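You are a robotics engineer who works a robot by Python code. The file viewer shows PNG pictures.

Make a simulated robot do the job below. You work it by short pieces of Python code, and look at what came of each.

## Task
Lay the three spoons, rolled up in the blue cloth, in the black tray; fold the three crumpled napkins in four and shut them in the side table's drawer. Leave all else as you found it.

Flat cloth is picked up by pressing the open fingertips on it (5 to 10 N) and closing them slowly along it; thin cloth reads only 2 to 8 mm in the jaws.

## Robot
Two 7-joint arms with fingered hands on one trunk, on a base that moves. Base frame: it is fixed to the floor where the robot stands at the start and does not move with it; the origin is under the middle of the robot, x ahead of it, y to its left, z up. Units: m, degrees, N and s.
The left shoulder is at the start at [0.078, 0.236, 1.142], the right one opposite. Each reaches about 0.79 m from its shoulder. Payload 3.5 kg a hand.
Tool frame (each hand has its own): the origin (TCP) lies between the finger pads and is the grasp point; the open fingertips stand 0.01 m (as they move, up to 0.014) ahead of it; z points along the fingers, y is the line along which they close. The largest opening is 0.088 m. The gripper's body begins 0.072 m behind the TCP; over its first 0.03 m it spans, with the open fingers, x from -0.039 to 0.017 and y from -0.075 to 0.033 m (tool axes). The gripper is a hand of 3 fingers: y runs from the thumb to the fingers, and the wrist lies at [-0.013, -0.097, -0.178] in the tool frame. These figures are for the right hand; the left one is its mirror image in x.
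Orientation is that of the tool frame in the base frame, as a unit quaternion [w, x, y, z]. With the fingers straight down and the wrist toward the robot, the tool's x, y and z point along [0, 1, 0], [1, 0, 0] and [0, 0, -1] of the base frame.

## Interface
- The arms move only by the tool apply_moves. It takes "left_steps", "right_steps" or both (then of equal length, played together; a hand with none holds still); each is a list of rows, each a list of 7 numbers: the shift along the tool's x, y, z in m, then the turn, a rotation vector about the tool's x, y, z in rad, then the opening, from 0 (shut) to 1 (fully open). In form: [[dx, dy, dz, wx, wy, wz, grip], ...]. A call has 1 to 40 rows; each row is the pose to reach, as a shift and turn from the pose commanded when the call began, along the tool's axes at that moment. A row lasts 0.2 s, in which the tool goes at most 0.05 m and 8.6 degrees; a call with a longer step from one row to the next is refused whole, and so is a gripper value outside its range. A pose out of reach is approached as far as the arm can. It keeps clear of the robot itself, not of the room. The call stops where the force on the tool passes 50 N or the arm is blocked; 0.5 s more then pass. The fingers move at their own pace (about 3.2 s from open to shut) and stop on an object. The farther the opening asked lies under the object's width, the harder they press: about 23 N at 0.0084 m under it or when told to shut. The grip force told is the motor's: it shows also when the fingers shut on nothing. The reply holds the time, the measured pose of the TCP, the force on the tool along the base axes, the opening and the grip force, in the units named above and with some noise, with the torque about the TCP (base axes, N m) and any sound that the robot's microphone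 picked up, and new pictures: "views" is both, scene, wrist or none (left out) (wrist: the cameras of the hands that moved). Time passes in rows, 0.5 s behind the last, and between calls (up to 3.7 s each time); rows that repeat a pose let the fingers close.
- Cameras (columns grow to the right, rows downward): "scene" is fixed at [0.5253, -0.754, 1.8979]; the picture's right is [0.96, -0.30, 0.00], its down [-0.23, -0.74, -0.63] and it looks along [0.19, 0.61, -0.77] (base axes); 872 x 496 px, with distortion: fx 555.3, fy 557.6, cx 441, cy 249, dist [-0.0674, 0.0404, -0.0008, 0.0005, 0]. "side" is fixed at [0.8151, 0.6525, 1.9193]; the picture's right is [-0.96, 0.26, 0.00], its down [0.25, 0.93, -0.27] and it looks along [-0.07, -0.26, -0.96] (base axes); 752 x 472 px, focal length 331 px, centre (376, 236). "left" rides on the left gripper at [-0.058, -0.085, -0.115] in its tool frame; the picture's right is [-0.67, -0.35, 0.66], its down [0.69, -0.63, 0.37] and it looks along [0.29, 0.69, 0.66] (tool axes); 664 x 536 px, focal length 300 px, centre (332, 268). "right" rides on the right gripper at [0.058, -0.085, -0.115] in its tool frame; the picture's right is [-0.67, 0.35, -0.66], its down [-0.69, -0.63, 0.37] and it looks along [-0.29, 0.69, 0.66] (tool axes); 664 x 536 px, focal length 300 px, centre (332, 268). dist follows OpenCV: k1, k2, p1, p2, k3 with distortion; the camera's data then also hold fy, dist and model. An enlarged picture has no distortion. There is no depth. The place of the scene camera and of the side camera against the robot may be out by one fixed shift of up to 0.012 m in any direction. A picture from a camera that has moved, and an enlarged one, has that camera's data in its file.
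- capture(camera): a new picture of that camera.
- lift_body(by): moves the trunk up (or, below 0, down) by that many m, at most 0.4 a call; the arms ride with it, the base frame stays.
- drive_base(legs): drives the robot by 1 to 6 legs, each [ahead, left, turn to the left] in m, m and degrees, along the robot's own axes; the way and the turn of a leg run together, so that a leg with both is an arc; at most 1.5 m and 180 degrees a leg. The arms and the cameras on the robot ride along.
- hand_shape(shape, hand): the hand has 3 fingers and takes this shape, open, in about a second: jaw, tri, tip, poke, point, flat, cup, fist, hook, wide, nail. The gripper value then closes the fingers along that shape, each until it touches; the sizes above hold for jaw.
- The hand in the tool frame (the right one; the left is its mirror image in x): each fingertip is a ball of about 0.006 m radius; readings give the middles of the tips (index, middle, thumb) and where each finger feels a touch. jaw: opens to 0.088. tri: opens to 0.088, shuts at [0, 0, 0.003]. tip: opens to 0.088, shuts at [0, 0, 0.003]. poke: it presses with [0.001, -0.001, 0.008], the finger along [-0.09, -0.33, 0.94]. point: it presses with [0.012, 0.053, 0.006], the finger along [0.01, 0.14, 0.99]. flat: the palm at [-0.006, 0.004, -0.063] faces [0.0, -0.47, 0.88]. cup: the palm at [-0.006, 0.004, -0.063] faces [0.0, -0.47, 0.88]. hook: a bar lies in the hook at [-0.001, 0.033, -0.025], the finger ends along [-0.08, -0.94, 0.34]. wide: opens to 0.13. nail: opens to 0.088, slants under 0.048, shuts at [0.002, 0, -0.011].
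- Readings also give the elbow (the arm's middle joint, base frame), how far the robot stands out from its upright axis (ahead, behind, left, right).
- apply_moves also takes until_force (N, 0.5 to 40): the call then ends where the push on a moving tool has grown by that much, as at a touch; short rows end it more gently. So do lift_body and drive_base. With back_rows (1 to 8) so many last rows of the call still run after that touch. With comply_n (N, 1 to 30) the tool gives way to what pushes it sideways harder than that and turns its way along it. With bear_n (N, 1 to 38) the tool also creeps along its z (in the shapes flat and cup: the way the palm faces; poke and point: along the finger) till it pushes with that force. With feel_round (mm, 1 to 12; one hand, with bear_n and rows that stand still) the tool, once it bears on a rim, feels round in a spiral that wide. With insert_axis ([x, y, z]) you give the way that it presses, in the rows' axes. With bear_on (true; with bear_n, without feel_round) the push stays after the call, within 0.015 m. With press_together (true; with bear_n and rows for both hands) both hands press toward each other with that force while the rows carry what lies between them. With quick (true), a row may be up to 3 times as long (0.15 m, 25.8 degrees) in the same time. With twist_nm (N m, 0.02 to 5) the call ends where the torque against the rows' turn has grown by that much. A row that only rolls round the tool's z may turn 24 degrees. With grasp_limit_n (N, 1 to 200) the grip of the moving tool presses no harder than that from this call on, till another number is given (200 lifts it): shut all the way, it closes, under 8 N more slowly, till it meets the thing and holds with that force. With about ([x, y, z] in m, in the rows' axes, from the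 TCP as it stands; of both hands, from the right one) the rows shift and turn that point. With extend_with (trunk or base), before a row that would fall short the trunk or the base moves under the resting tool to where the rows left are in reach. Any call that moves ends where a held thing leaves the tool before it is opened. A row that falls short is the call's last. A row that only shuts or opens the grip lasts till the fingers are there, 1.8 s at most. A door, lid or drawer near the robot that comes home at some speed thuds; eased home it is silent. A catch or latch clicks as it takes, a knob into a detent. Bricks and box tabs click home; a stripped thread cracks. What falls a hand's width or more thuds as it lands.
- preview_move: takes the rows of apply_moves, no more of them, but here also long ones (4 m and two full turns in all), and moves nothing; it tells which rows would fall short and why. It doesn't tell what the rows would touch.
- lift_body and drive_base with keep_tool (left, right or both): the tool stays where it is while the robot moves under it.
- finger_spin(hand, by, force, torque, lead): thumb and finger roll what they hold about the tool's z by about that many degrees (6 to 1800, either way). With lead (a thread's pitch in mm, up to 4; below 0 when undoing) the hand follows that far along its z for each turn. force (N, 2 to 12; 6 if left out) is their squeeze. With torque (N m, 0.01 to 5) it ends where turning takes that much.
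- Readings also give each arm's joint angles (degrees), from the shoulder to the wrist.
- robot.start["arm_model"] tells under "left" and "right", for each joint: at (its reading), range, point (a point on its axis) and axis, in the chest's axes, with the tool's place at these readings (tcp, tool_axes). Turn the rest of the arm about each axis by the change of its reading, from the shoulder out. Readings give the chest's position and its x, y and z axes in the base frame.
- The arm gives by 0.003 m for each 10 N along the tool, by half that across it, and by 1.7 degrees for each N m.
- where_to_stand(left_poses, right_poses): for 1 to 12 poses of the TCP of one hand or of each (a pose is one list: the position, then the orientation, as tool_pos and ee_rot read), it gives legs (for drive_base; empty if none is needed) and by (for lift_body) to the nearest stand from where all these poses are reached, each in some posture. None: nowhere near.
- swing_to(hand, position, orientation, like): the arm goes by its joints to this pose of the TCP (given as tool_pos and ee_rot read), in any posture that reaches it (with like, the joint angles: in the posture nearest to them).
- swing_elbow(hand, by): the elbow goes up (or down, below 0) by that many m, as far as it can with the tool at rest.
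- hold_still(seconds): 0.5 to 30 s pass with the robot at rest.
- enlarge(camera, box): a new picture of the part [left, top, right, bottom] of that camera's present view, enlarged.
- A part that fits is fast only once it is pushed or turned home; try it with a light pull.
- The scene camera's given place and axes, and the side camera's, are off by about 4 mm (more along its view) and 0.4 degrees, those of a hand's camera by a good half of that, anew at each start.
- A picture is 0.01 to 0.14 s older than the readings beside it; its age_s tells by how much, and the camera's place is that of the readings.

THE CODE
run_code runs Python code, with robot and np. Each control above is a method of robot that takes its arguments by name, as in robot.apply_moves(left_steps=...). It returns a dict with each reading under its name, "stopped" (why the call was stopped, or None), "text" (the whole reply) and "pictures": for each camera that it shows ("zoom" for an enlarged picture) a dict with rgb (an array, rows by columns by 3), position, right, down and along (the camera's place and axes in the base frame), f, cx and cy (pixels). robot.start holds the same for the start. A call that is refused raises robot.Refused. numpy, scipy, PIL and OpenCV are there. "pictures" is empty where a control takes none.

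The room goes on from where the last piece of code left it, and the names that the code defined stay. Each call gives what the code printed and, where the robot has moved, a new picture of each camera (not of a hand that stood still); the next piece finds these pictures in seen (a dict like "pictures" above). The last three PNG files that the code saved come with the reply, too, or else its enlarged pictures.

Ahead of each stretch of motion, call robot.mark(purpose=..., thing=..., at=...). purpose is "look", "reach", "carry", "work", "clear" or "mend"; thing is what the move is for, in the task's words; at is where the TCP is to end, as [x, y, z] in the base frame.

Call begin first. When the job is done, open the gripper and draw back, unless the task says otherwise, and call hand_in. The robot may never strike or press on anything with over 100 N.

Request:
begin()

```text
The code runs in /workdir/runs/start0.
t: 0.0
left_tool_pos: [0.5255, 0.0372, 0.874]
left_ee_rot: [0.0, 0.707, 0.707, 0.0]
left_wrist_force: [0.0, 0.0, 0.0]
left_ft_torque: [0.0, 0.0, 0.0]
left_gripper_width: 0.0878
left_finger_force: 0.1
left_shape: jaw
left_fingertips: [[-0.0046, 0.0489, 0.0021], [0.009, 0.0493, 0.0035], [-0.0006, -0.0507, 0.0012]]
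left_joint angles: [77.0, 37.8, -70.8, 105.0, 69.8, -101.0, 115.3]
left_elbow: [0.356, 0.329, 1.068]
right_tool_pos: [0.4586, -0.3289, 0.8824]
right_ee_rot: [-0.001, 0.708, 0.706, 0.001]
right_wrist_force: [0.0, 0.0, 0.0]
right_ft_torque: [0.0, 0.0, 0.0]
right_gripper_width: 0.0875
right_finger_force: 0.0
right_shape: jaw
right_fingertips: [[0.0048, 0.0487, 0.0016], [-0.0094, 0.0491, 0.0027], [0.0002, -0.0501, 0.0006]]
right_joint angles: [40.1, 90.6, -45.6, 126.9, -149.0, 63.4, -133.2]
right_elbow: [0.155, -0.529, 1.138]
trunk travel left (down, up): [-0.213, 0.242]
robot x, y, heading: [-0.0027, 0.0029, 0.0]
stands out: [0.59, 0.23, 0.38, 0.6]
chest position: [0.0203, -0.0012, 1.1352]
chest axes: [[0.9875, 0.0002, -0.1577], [0.0, 1.0, 0.0011], [0.1577, -0.0011, 0.9875]]
at 0 s; pictures: scene, right, left, side
```

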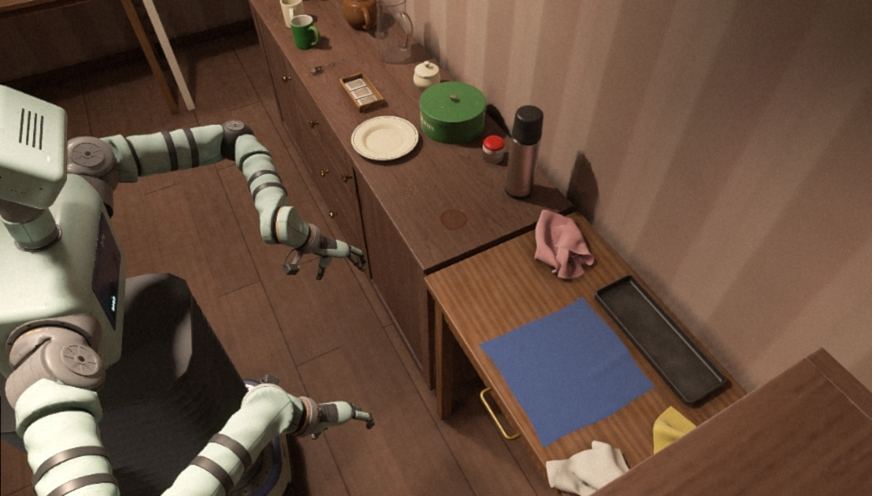

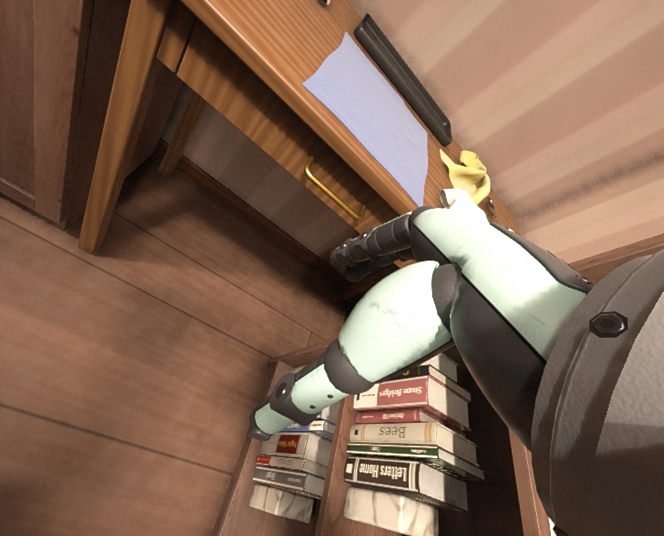

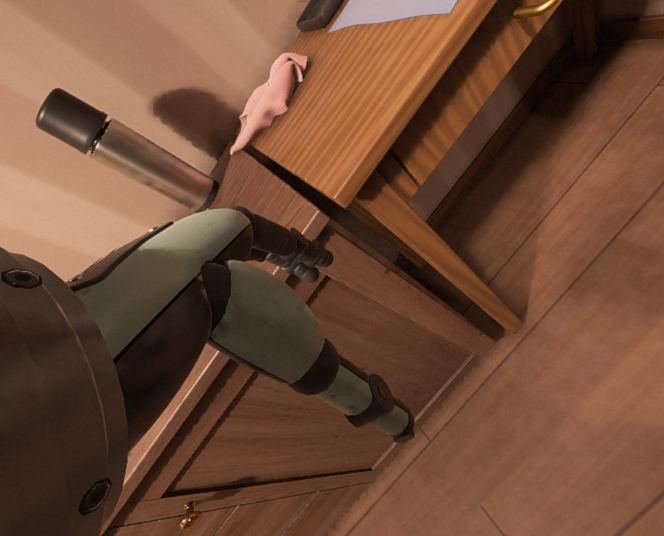

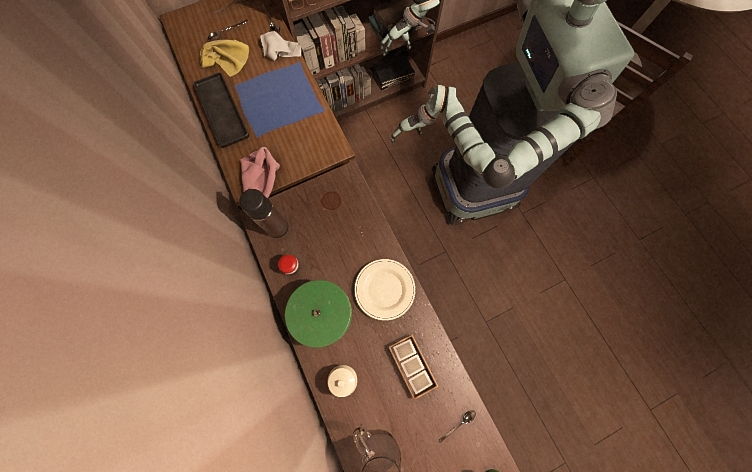

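```python
print(robot.start.keys())
for k,v in robot.start['pictures'].items():
    print(k,{a:(b if a!='rgb' else b.shape) for a,b in v.items()})
print(robot.start['arm_model'])
from PIL import Image
z1=robot.enlarge(camera='side',box=[150,0,370,200])
print(z1['text'])
Image.fromarray(z1['pictures']['zoom']['rgb']).save('z1.png')
z2=robot.enlarge(camera='scene',box=[420,190,790,496])
Image.fromarray(z2['pictures']['zoom']['rgb']).save('z2.png')
z3=robot.enlarge(camera='side',box=[330,320,530,472])
Image.fromarray(z3['pictures']['zoom']['rgb']).save('z3.png')
```

```text
dict_keys(['stopped', 'text', 't', 'left_tool_pos', 'left_ee_rot', 'left_wrist_force', 'left_ft_torque', 'left_gripper_width', 'left_finger_force', 'left_shape', 'left_fingertips', 'left_joint angles', 'left_elbow', 'right_tool_pos', 'right_ee_rot', 'right_wrist_force', 'right_ft_torque', 'right_gripper_width', 'right_finger_force', 'right_shape', 'right_fingertips', 'right_joint angles', 'right_elbow', 'trunk travel left (down, up)', 'robot x, y, heading', 'stands out', 'chest position', 'chest axes', 'pictures', 'arm_model'])
scene {'position': array([ 0.5253, -0.754 ,  1.8979]), 'right': array([ 0.9552, -0.2961,  0.    ]), 'down': array([-0.2289, -0.7384, -0.6344]), 'along': array([ 0.1878,  0.6059, -0.773 ]), 'f': 555.3, 'cx': 441.0, 'cy': 249.0, 'fy': 557.6, 'dist': array([-0.0674,  0.0404, -0.0008,  0.0005,  0.    ]), 'model': 'radial', 'age_s': 0.034, 'rgb': (496, 872, 3)}
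right {'position': array([ 0.3733, -0.2707,  0.9966]), 'right': array([ 0.3474, -0.6733,  0.6527]), 'down': array([-0.6317, -0.6824, -0.3678]), 'along': array([ 0.693 , -0.2846, -0.6623]), 'f': 299.7, 'cx': 332.0, 'cy': 268.0, 'age_s': 0.053, 'rgb': (536, 664, 3)}
left {'position': array([ 0.4396, -0.0204,  0.989 ]), 'right': array([-0.3499, -0.6694, -0.6555]), 'down': array([-0.6295,  0.6862, -0.3648]), 'along': array([ 0.6938,  0.2849, -0.6613]), 'f': 299.7, 'cx': 332.0, 'cy': 268.0, 'age_s': 0.042, 'rgb': (536, 664, 3)}
side {'position': array([0.8151, 0.6525, 1.9193]), 'right': array([-0.9644,  0.2645,  0.    ]), 'down': array([ 0.2546,  0.9283, -0.2709]), 'along': array([-0.0717, -0.2613, -0.9626]), 'f': 330.7, 'cx': 376.0, 'cy': 236.0, 'age_s': 0.034, 'rgb': (472, 752, 3)}
{'left': {'at': [77.05, 37.82, -70.78, 104.98, 69.81, -100.95, 115.33], 'range': [[-66.0, 170.0], [-23.0, 147.0], [-147.0, 147.0], [2.0, 144.0], [-164.0, 164.0], [-164.0, 164.0], [-172.0, 172.0]], 'point': [[0.0363, 0.1743, 0.0006], [0.0556, 0.2371, 0.0154], [0.1381, 0.2731, 0.0069], [0.3419, 0.3306, -0.0136], [0.3839, 0.2444, -0.0162], [0.4128, 0.0521, -0.016], [0.4525, 0.0521, -0.054]], 'axis': [[0.0008, -0.9557, -0.2945], [0.2211, -0.287, 0.9321], [-0.9124, -0.3984, 0.0938], [-0.0955, -0.0157, -0.9953], [-0.1487, 0.9889, -0.0013], [-0.9028, 0.3698, -0.2196], [-0.7218, 0.0013, 0.6921]], 'slides': [False, False, False, False, False, False, False], 'tcp': [0.5369, 0.0391, -0.176], 'tool_axes': [[-0.0002, 1.0, -0.0021], [0.9871, 0.0005, 0.16], [0.16, -0.002, -0.9871]]}, 'right': {'at': [40.09, 90.62, -45.58, 126.94, -148.97, 63.37, -133.24], 'range': [[-66.0, 170.0], [-23.0, 147.0], [-147.0, 147.0], [2.0, 144.0], [-164.0, 164.0], [-164.0, 164.0], [-172.0, 172.0]], 'point': [[0.0362, -0.1718, 0.001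], [0.049, -0.2378, 0.0056], [0.0656, -0.3263, 0.0125], [0.1324, -0.5279, 0.0249], [0.2149, -0.481, 0.011], [0.3453, -0.3397, -0.0177], [0.385, -0.3397, -0.0557]], 'axis': [[-0.0011, -0.955, 0.2966], [-0.7631, -0.1909, -0.6175], [0.1833, -0.9801, 0.0764], [0.1113, 0.0979, 0.989], [0.6706, 0.727, -0.1474], [-0.0746, 0.5943, -0.8008], [0.7221, 0.0, -0.6918]], 'slides': [False, False, False, False, False, False, False], 'tcp': [0.4694, -0.327, -0.1777], 'tool_axes': [[0.0012, 1.0, 0.0013], [0.9871, -0.0014, 0.1603], [0.1603, 0.0011, -0.9871]]}}
2.36 times; it has an f, cx and cy of its own
at 0 s; pictures: z1.png, z2.png, z3.png
```

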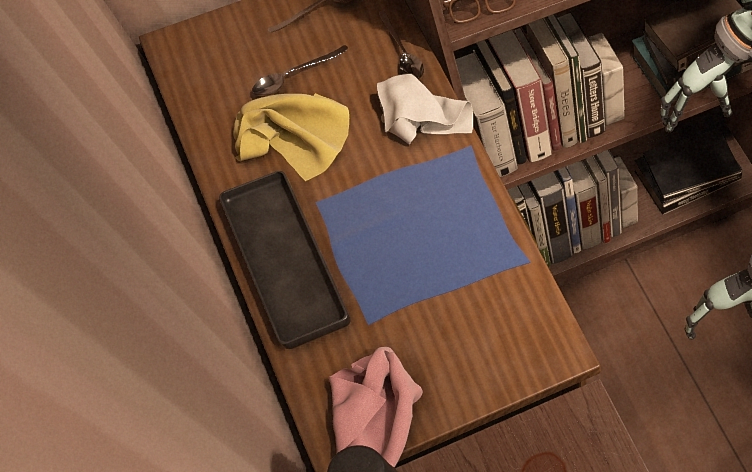

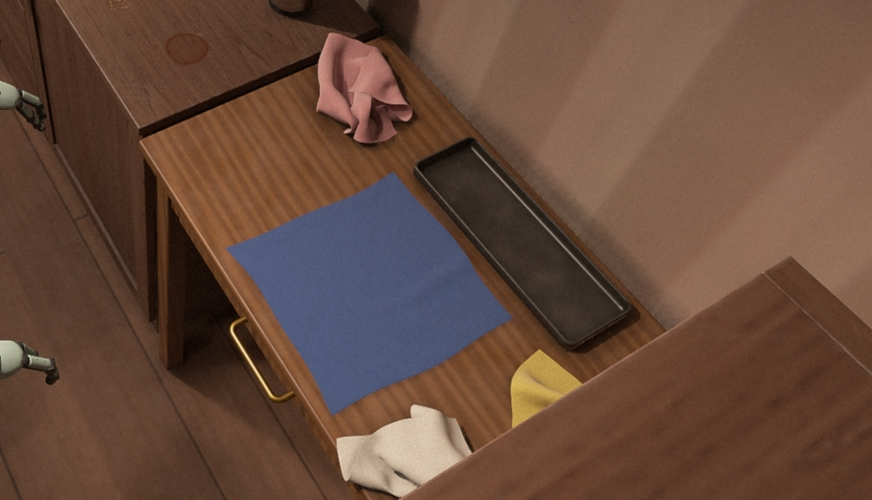

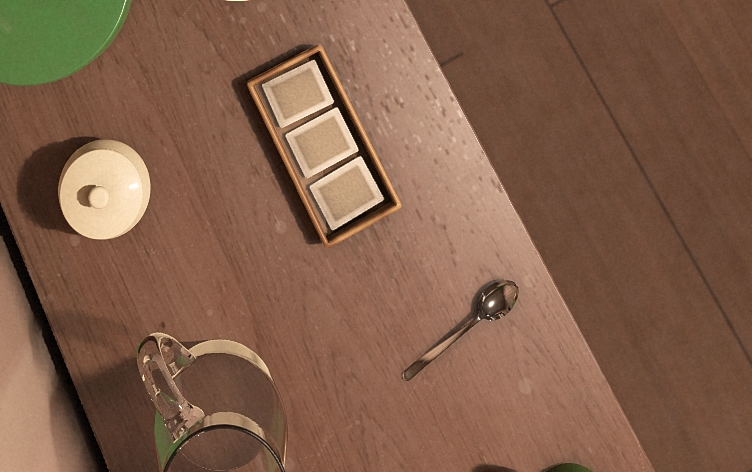

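```python
z1=robot.enlarge(camera='side',box=[190,0,310,75])
Image.fromarray(z1['pictures']['zoom']['rgb']).save('z1.png')
print({a:(b if a!='rgb' else b.shape) for a,b in z1['pictures']['zoom'].items()})
z2=robot.enlarge(camera='right',box=[380,100,560,260])
Image.fromarray(z2['pictures']['zoom']['rgb']).save('z2.png')
z3=robot.enlarge(camera='side',box=[250,0,550,200])
Image.fromarray(z3['pictures']['zoom']['rgb']).save('z3.png')
```

```text
{'position': array([0.8151, 0.6525, 1.9193]), 'right': array([-0.9644,  0.2645,  0.    ]), 'down': array([ 0.2546,  0.9283, -0.2709]), 'along': array([-0.0717, -0.2613, -0.9626]), 'f': 2072.5, 'cx': 1165.6, 'cy': 1478.9, 'age_s': 0.034, 'rgb': (472, 752, 3)}
at 0 s; pictures: z1.png, z2.png, z3.png
```

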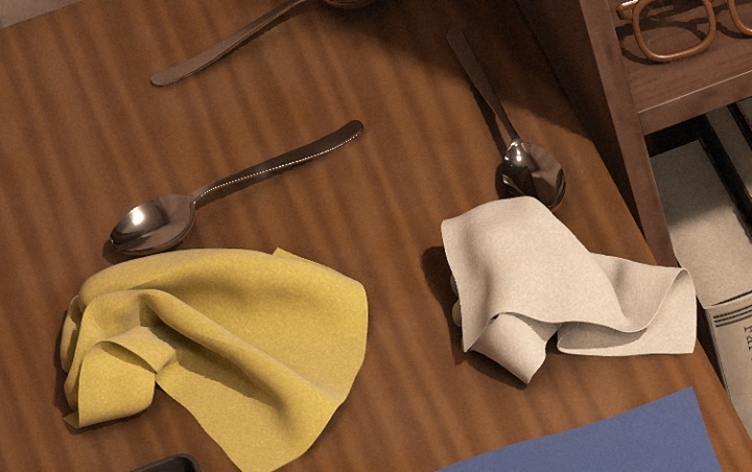

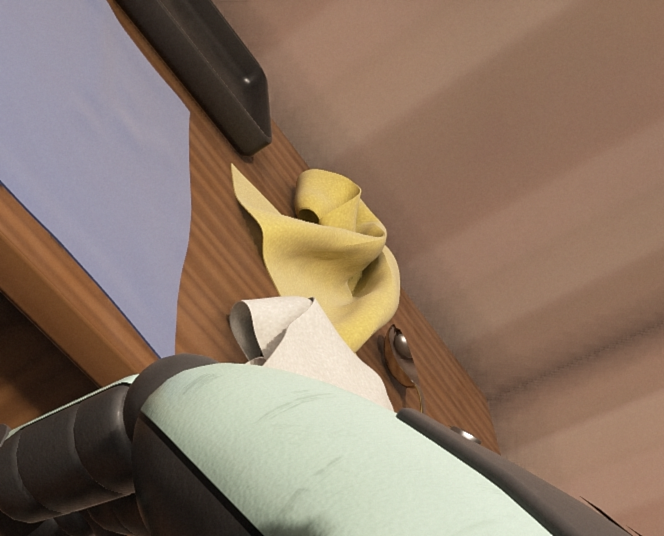

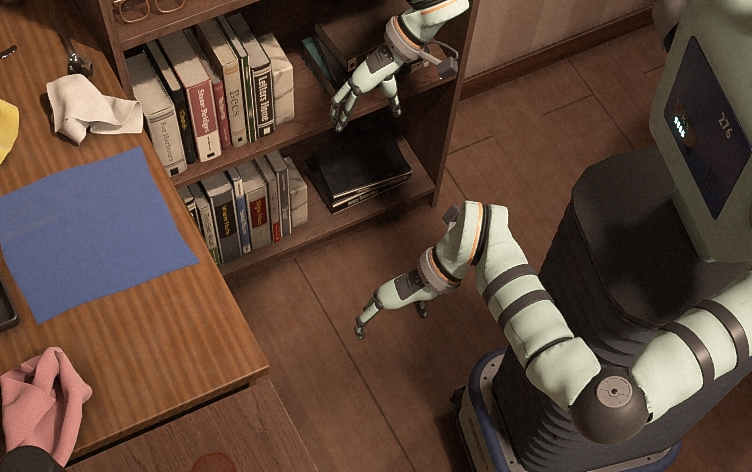

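```python
import cv2
from scipy.spatial.transform import Rotation as R, Slerp
def ray(c,u,v):
    f=c['f']; fy=c.get('fy',f)
    if c.get('dist') is not None and np.any(c['dist']):
        K=np.array([[f,0,c['cx']],[0,fy,c['cy']],[0,0,1.]])
        p=cv2.undistortPoints(np.array([[[u,v]]],float),K,np.array(c['dist']))[0,0]
        x,y=p
    else:
        x=(u-c['cx'])/f; y=(v-c['cy'])/fy
    d=np.array(c['along'])+x*np.array(c['right'])+y*np.array(c['down'])
    return np.array(c['position']),d/np.linalg.norm(d)
def onz(c,u,v,z):
    o,d=ray(c,u,v); return o+d*(z-o[2])/d[2]
def tri(*obs):
    A=np.zeros((3,3));b=np.zeros(3);rs=[]
    for c,u,v in obs:
        o,d=ray(c,u,v);M=np.eye(3)-np.outer(d,d);A+=M;b+=M@o;rs.append((o,M))
    p=np.linalg.solve(A,b)
    return p,[round(float(np.linalg.norm(M@(p-o))),4) for o,M in rs]
def proj(c,P):
    P=np.asarray(P,float);q=P-np.array(c['position'])
    z=q@np.array(c['along']);x=q@np.array(c['right'])/z;y=q@np.array(c['down'])/z
    if c.get('dist') is not None and np.any(c['dist']):
        k1,k2,p1,p2,k3=c['dist'];r2=x*x+y*y;s=1+k1*r2+k2*r2**2+k3*r2**3
        x,y=x*s+2*p1*x*y+p2*(r2+2*x*x),y*s+p1*(r2+2*y*y)+2*p2*x*y
    u=c['cx']+c['f']*x; v=c['cy']+c.get('fy',c['f'])*y
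    u=np.where(z>0,u,-1e4)
    return np.stack([u,v],-1)
np.set_printoptions(precision=4,suppress=True,linewidth=160)
S0=robot.start['pictures']
zs=robot.enlarge(camera='side',box=[150,0,370,200])['pictures']['zoom']
zc=robot.enlarge(camera='scene',box=[420,190,790,496])['pictures']['zoom']
Image.fromarray(zs['rgb']).resize((1504,944),Image.LANCZOS).save('z1.png')
Image.fromarray(zc['rgb']).resize((1744,zc['rgb'].shape[0]*2),Image.LANCZOS).save('z2.png')
print(zc['rgb'].shape)
for n,a,b in [('cloth FL',(529,263),(227,248)),('cloth BL',(369,324),(394,172)),('cloth BR',(317,202),(512,318)),('cloth FR',(470,146),(333,414)),('table FL',(599,368),(140,141))]:
    print(n,tri((zs,*a),(zc,*b)))
```

```text
(500, 872, 3)
cloth FL (array([ 0.7902, -0.1879,  0.8095]), [0.0012, 0.0012])
cloth BL (array([ 1.0658, -0.1427,  0.8131]), [0.0007, 0.0007])
cloth BR (array([ 1.1103, -0.3979,  0.8121]), [0.0001, 0.0001])
cloth FR (array([ 0.8361, -0.4439,  0.8104]), [0.0012, 0.0012])
table FL (array([0.7265, 0.0279, 0.8058]), [0.001, 0.001])
at 0 s; pictures: z1.png, z2.png
```

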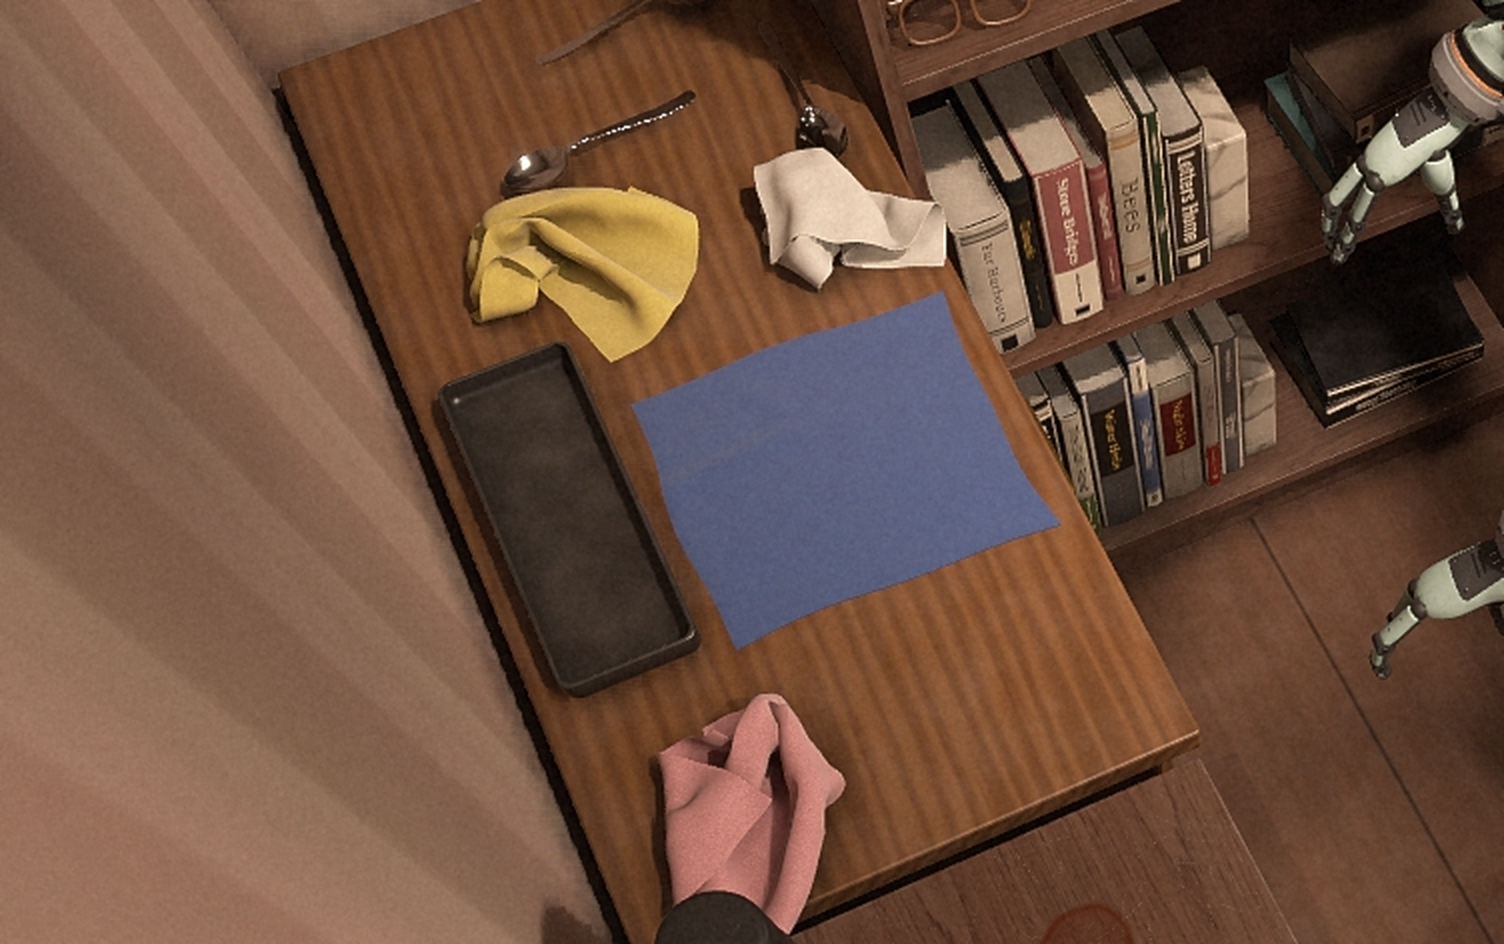

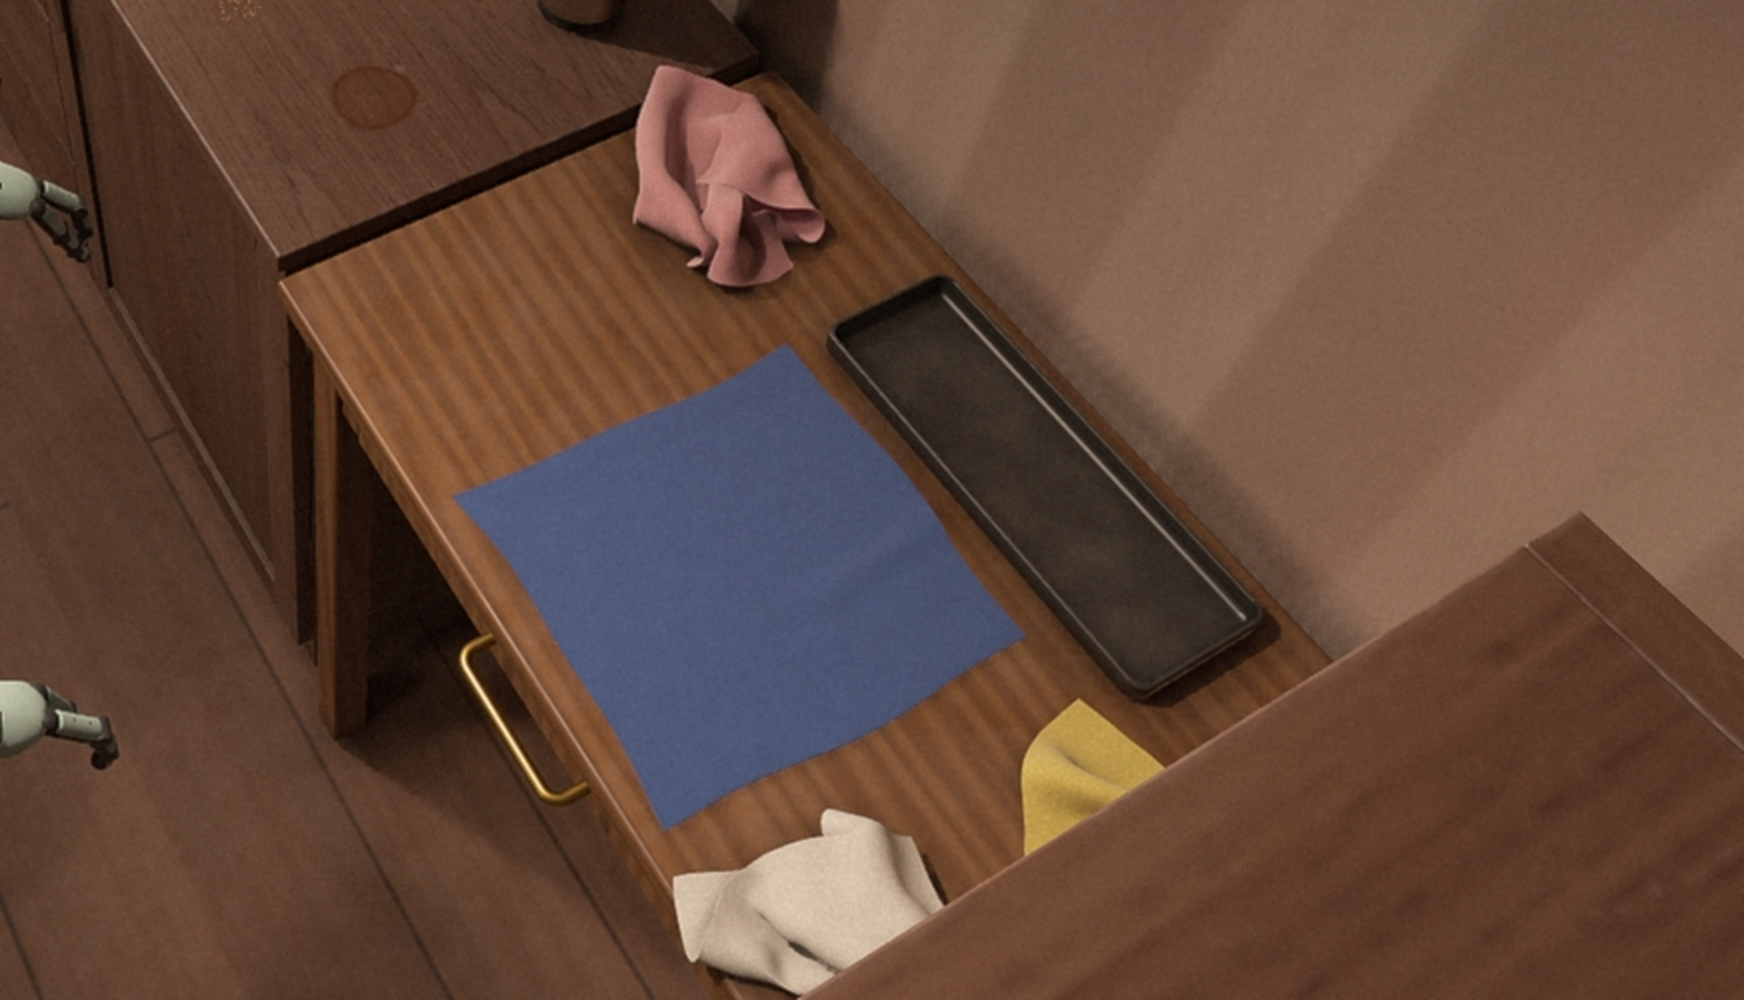

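```python
ZT=0.810
for n,p in [('FL',(1198,733)),('BR',(280,75)),('front mid',(1105,552)),('front2',(862,110)),('back mid',(625,940)),('right edge',(475,2)),('left edge',(815,905))]:
    print(n,onz(zs,p[0]/2,p[1]/2,ZT))
for n,p in [('FL',(281,283)),('BL',(772,73)),('front',(728,995)),('back',(1328,658))]:
    print(n,onz(zc,p[0]/2,p[1]/2,ZT))
# bookcase top corners etc.
print('book top corner ray', ray(zc,1581/2,513/2))
zr=robot.enlarge(camera='right',box=[260,110,420,250])['pictures']['zoom']
Image.fromarray(zr['rgb']).save('z3.png')
```

```text
FL [0.7272 0.0275 0.81  ]
BR [ 1.3664 -0.8392  0.81  ]
front mid [ 0.7598 -0.1534  0.81  ]
front2 [ 0.8642 -0.6596  0.81  ]
back mid [1.1919 0.0825 0.81  ]
right edge [ 1.1846 -0.8787  0.81  ]
left edge [1.0469 0.0924 0.81  ]
FL [0.7252 0.024  0.81  ]
BL [1.1791 0.1119 0.81  ]
front [ 0.8298 -0.5429  0.81  ]
back [ 1.2926 -0.4695  0.81  ]
book top corner ray (array([ 0.5253, -0.754 ,  1.8979]), array([ 0.6617,  0.2136, -0.7187]))
at 0 s; pictures: z3.png
```

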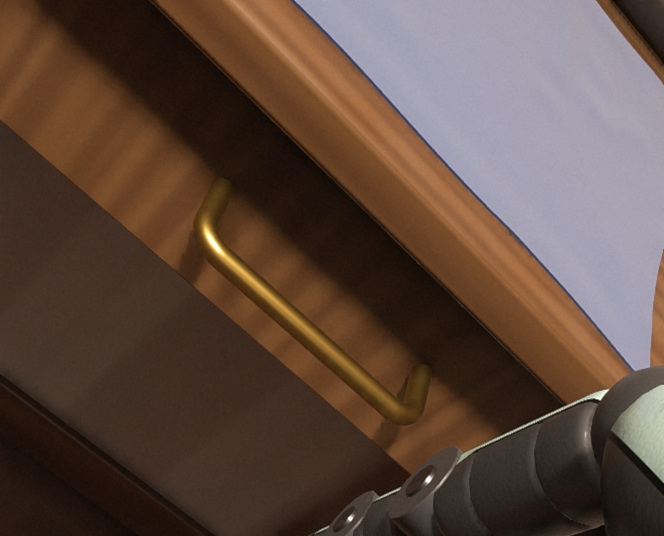

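```python
TH=np.radians(11.0)
EX=np.array([np.cos(TH),np.sin(TH),0]);EY=np.array([-np.sin(TH),np.cos(TH),0]);EZ=np.array([0,0,1.])
O=np.array([0.726,0.026,0.0])
RT=np.stack([EX,EY,EZ],1)
def W(x,y=None,z=None):
    if y is None: x,y,z=x
    return O+EX*x+EY*y+EZ*z
def T(p): return (np.asarray(p)-O)@RT
def ortho(c,xr=(-0.1,0.55),yr=(-1.05,0.1),z=None,res=0.001,grid=0.05):
    z=ZT if z is None else z
    xs=np.arange(xr[1],xr[0],-res); ys=np.arange(yr[1],yr[0],-res)
    X,Y=np.meshgrid(xs,ys,indexing='ij')
    P=O+X[...,None]*EX+Y[...,None]*EY+z*EZ
    uv=proj(c,P).astype(np.float32)
    im=cv2.remap(np.ascontiguousarray(c['rgb']),uv[...,0],uv[...,1],cv2.INTER_CUBIC)
    if grid:
        ov=im.copy()
        for gx in np.arange(np.ceil(xr[0]/grid)*grid,xr[1],grid):
            r=int(round((xr[1]-gx)/res)); cv2.line(ov,(0,r),(im.shape[1],r),(255,255,255),1)
        for gy in np.arange(np.ceil(yr[0]/grid)*grid,yr[1],grid):
            q=int(round((yr[1]-gy)/res)); cv2.line(ov,(q,0),(q,im.shape[0]),(255,255,255),1)
        im=cv2.addWeighted(im,0.8,ov,0.2,0)
        for gx in np.arange(np.ceil(xr[0]/grid)*grid,xr[1],grid):
            r=int(round((xr[1]-gx)/res)); cv2.putText(im,'%.2f'%gx,(2,r-2),cv2.FONT_HERSHEY_SIMPLEX,0.4,(0,255,255),1,cv2.LINE_AA)
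        for gy in np.arange(np.ceil(yr[0]/grid)*grid,yr[1],grid):
            q=int(round((yr[1]-gy)/res)); cv2.putText(im,'%.2f'%gy,(q+2,12),cv2.FONT_HERSHEY_SIMPLEX,0.4,(0,255,255),1,cv2.LINE_AA)
    return im
def save(im,n): Image.fromarray(im).save(n)
save(ortho(zs,res=0.0008),'z1.png'); save(ortho(zc,res=0.0008),'z2.png')
for n,a,b in [('hL',(207,238),(466/2,655/2)),('hR',(404,414),(550/2,797/2))]:
    p,e=tri((zr,*a),(zc,*b)); print(n,p,T(p),e)
print(T([0,0,0]), T(robot.start['right_tool_pos']),T(robot.start['left_tool_pos']))
# bookcase: base corner on floor at near (left) end
c=S0['side']
print('book floor corner',T(onz(z3['pictures']['zoom'],434,207,0)))
```

```text
hL [ 0.7728 -0.2711  0.7242] [-0.0108 -0.3005  0.7242] [0.0055, 0.0055]
hR [ 0.7907 -0.3825  0.7267] [-0.0144 -0.4133  0.7267] [0.005, 0.005]
[-0.7176  0.113   0.    ] [-0.3302 -0.2974  0.8824] [-0.1947  0.0493  0.874 ]
book floor corner [-0.8046 -0.6902  0.    ]
at 0 s; pictures: z1.png, z2.png
```

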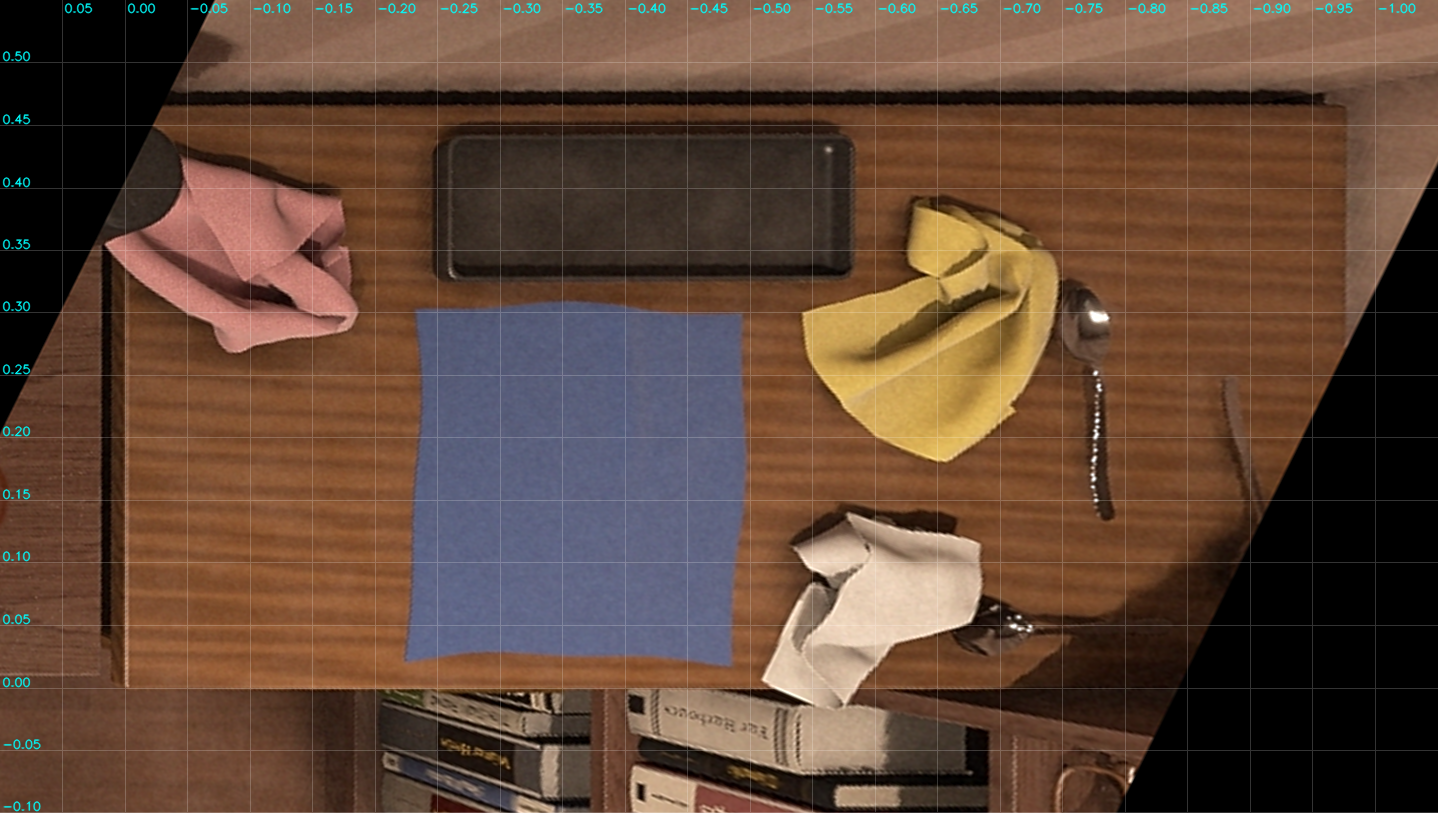

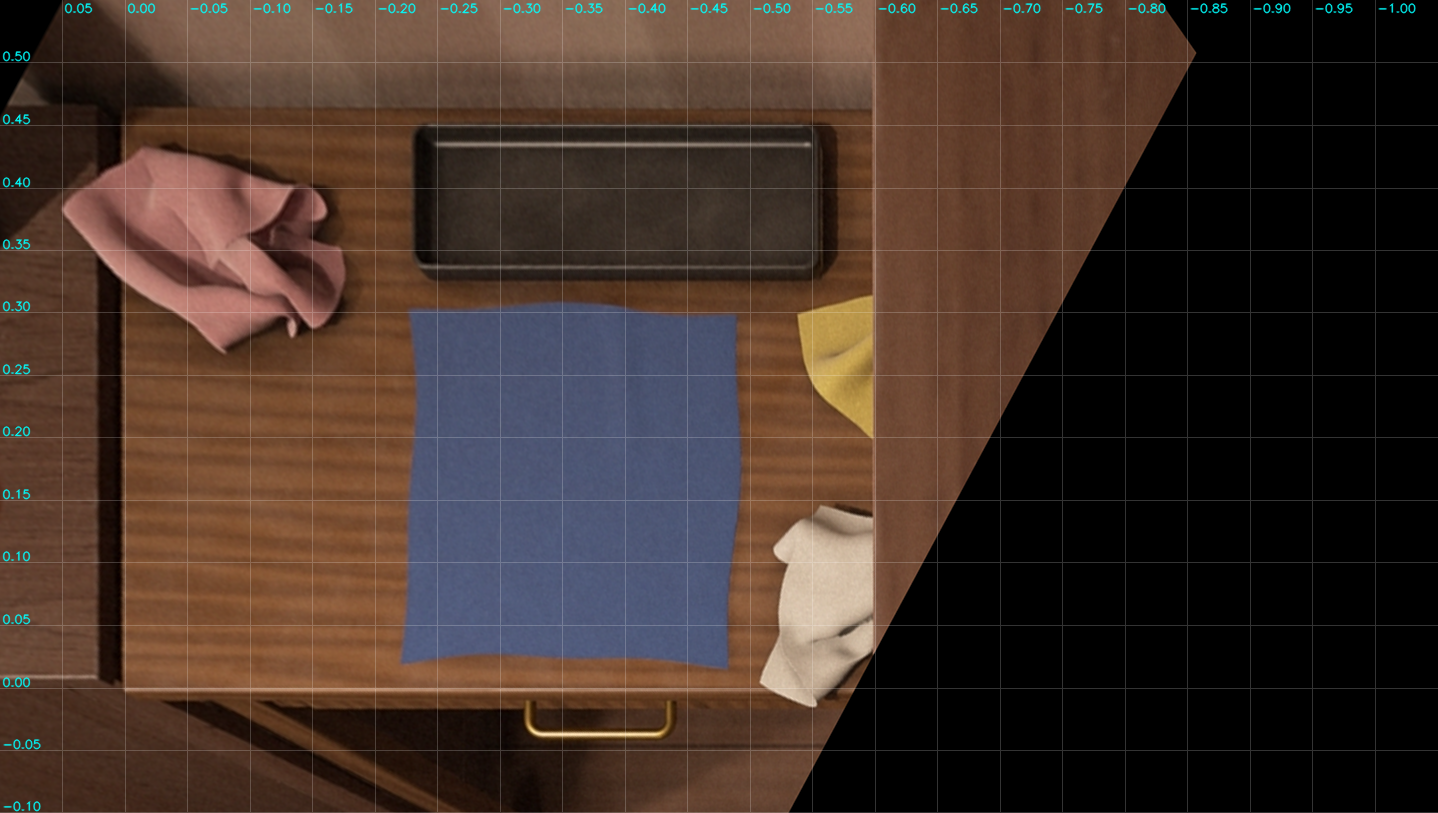

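```python
sd=robot.capture(camera='side')['pictures']['side']
za=robot.enlarge(camera='side',box=[380,0,752,260])['pictures']['zoom']
save(cv2.resize(za['rgb'],None,fx=2,fy=2,interpolation=cv2.INTER_CUBIC),'z1.png')
zb=robot.enlarge(camera='scene',box=[0,60,520,496])['pictures']['zoom']
save(cv2.resize(zb['rgb'],None,fx=2,fy=2,interpolation=cv2.INTER_CUBIC),'z2.png')
save(ortho(sd,xr=(-1.8,0.3),yr=(-1.2,1.0),z=0.0,res=0.002,grid=0.1),'z3.png')
print(robot.start['text'])
```

```text
t: 0.0
left_tool_pos: [0.5255, 0.0372, 0.874]
left_ee_rot: [0.0, 0.707, 0.707, 0.0]
left_wrist_force: [0.0, 0.0, 0.0]
left_ft_torque: [0.0, 0.0, 0.0]
left_gripper_width: 0.0878
left_finger_force: 0.1
left_shape: jaw
left_fingertips: [[-0.0046, 0.0489, 0.0021], [0.009, 0.0493, 0.0035], [-0.0006, -0.0507, 0.0012]]
left_joint angles: [77.0, 37.8, -70.8, 105.0, 69.8, -101.0, 115.3]
left_elbow: [0.356, 0.329, 1.068]
right_tool_pos: [0.4586, -0.3289, 0.8824]
right_ee_rot: [-0.001, 0.708, 0.706, 0.001]
right_wrist_force: [0.0, 0.0, 0.0]
right_ft_torque: [0.0, 0.0, 0.0]
right_gripper_width: 0.0875
right_finger_force: 0.0
right_shape: jaw
right_fingertips: [[0.0048, 0.0487, 0.0016], [-0.0094, 0.0491, 0.0027], [0.0002, -0.0501, 0.0006]]
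right_joint angles: [40.1, 90.6, -45.6, 126.9, -149.0, 63.4, -133.2]
right_elbow: [0.155, -0.529, 1.138]
trunk travel left (down, up): [-0.213, 0.242]
robot x, y, heading: [-0.0027, 0.0029, 0.0]
stands out: [0.59, 0.23, 0.38, 0.6]
chest position: [0.0203, -0.0012, 1.1352]
chest axes: [[0.9875, 0.0002, -0.1577], [0.0, 1.0, 0.0011], [0.1577, -0.0011, 0.9875]]
at 0 s; pictures: z1.png, z2.png, z3.png
```

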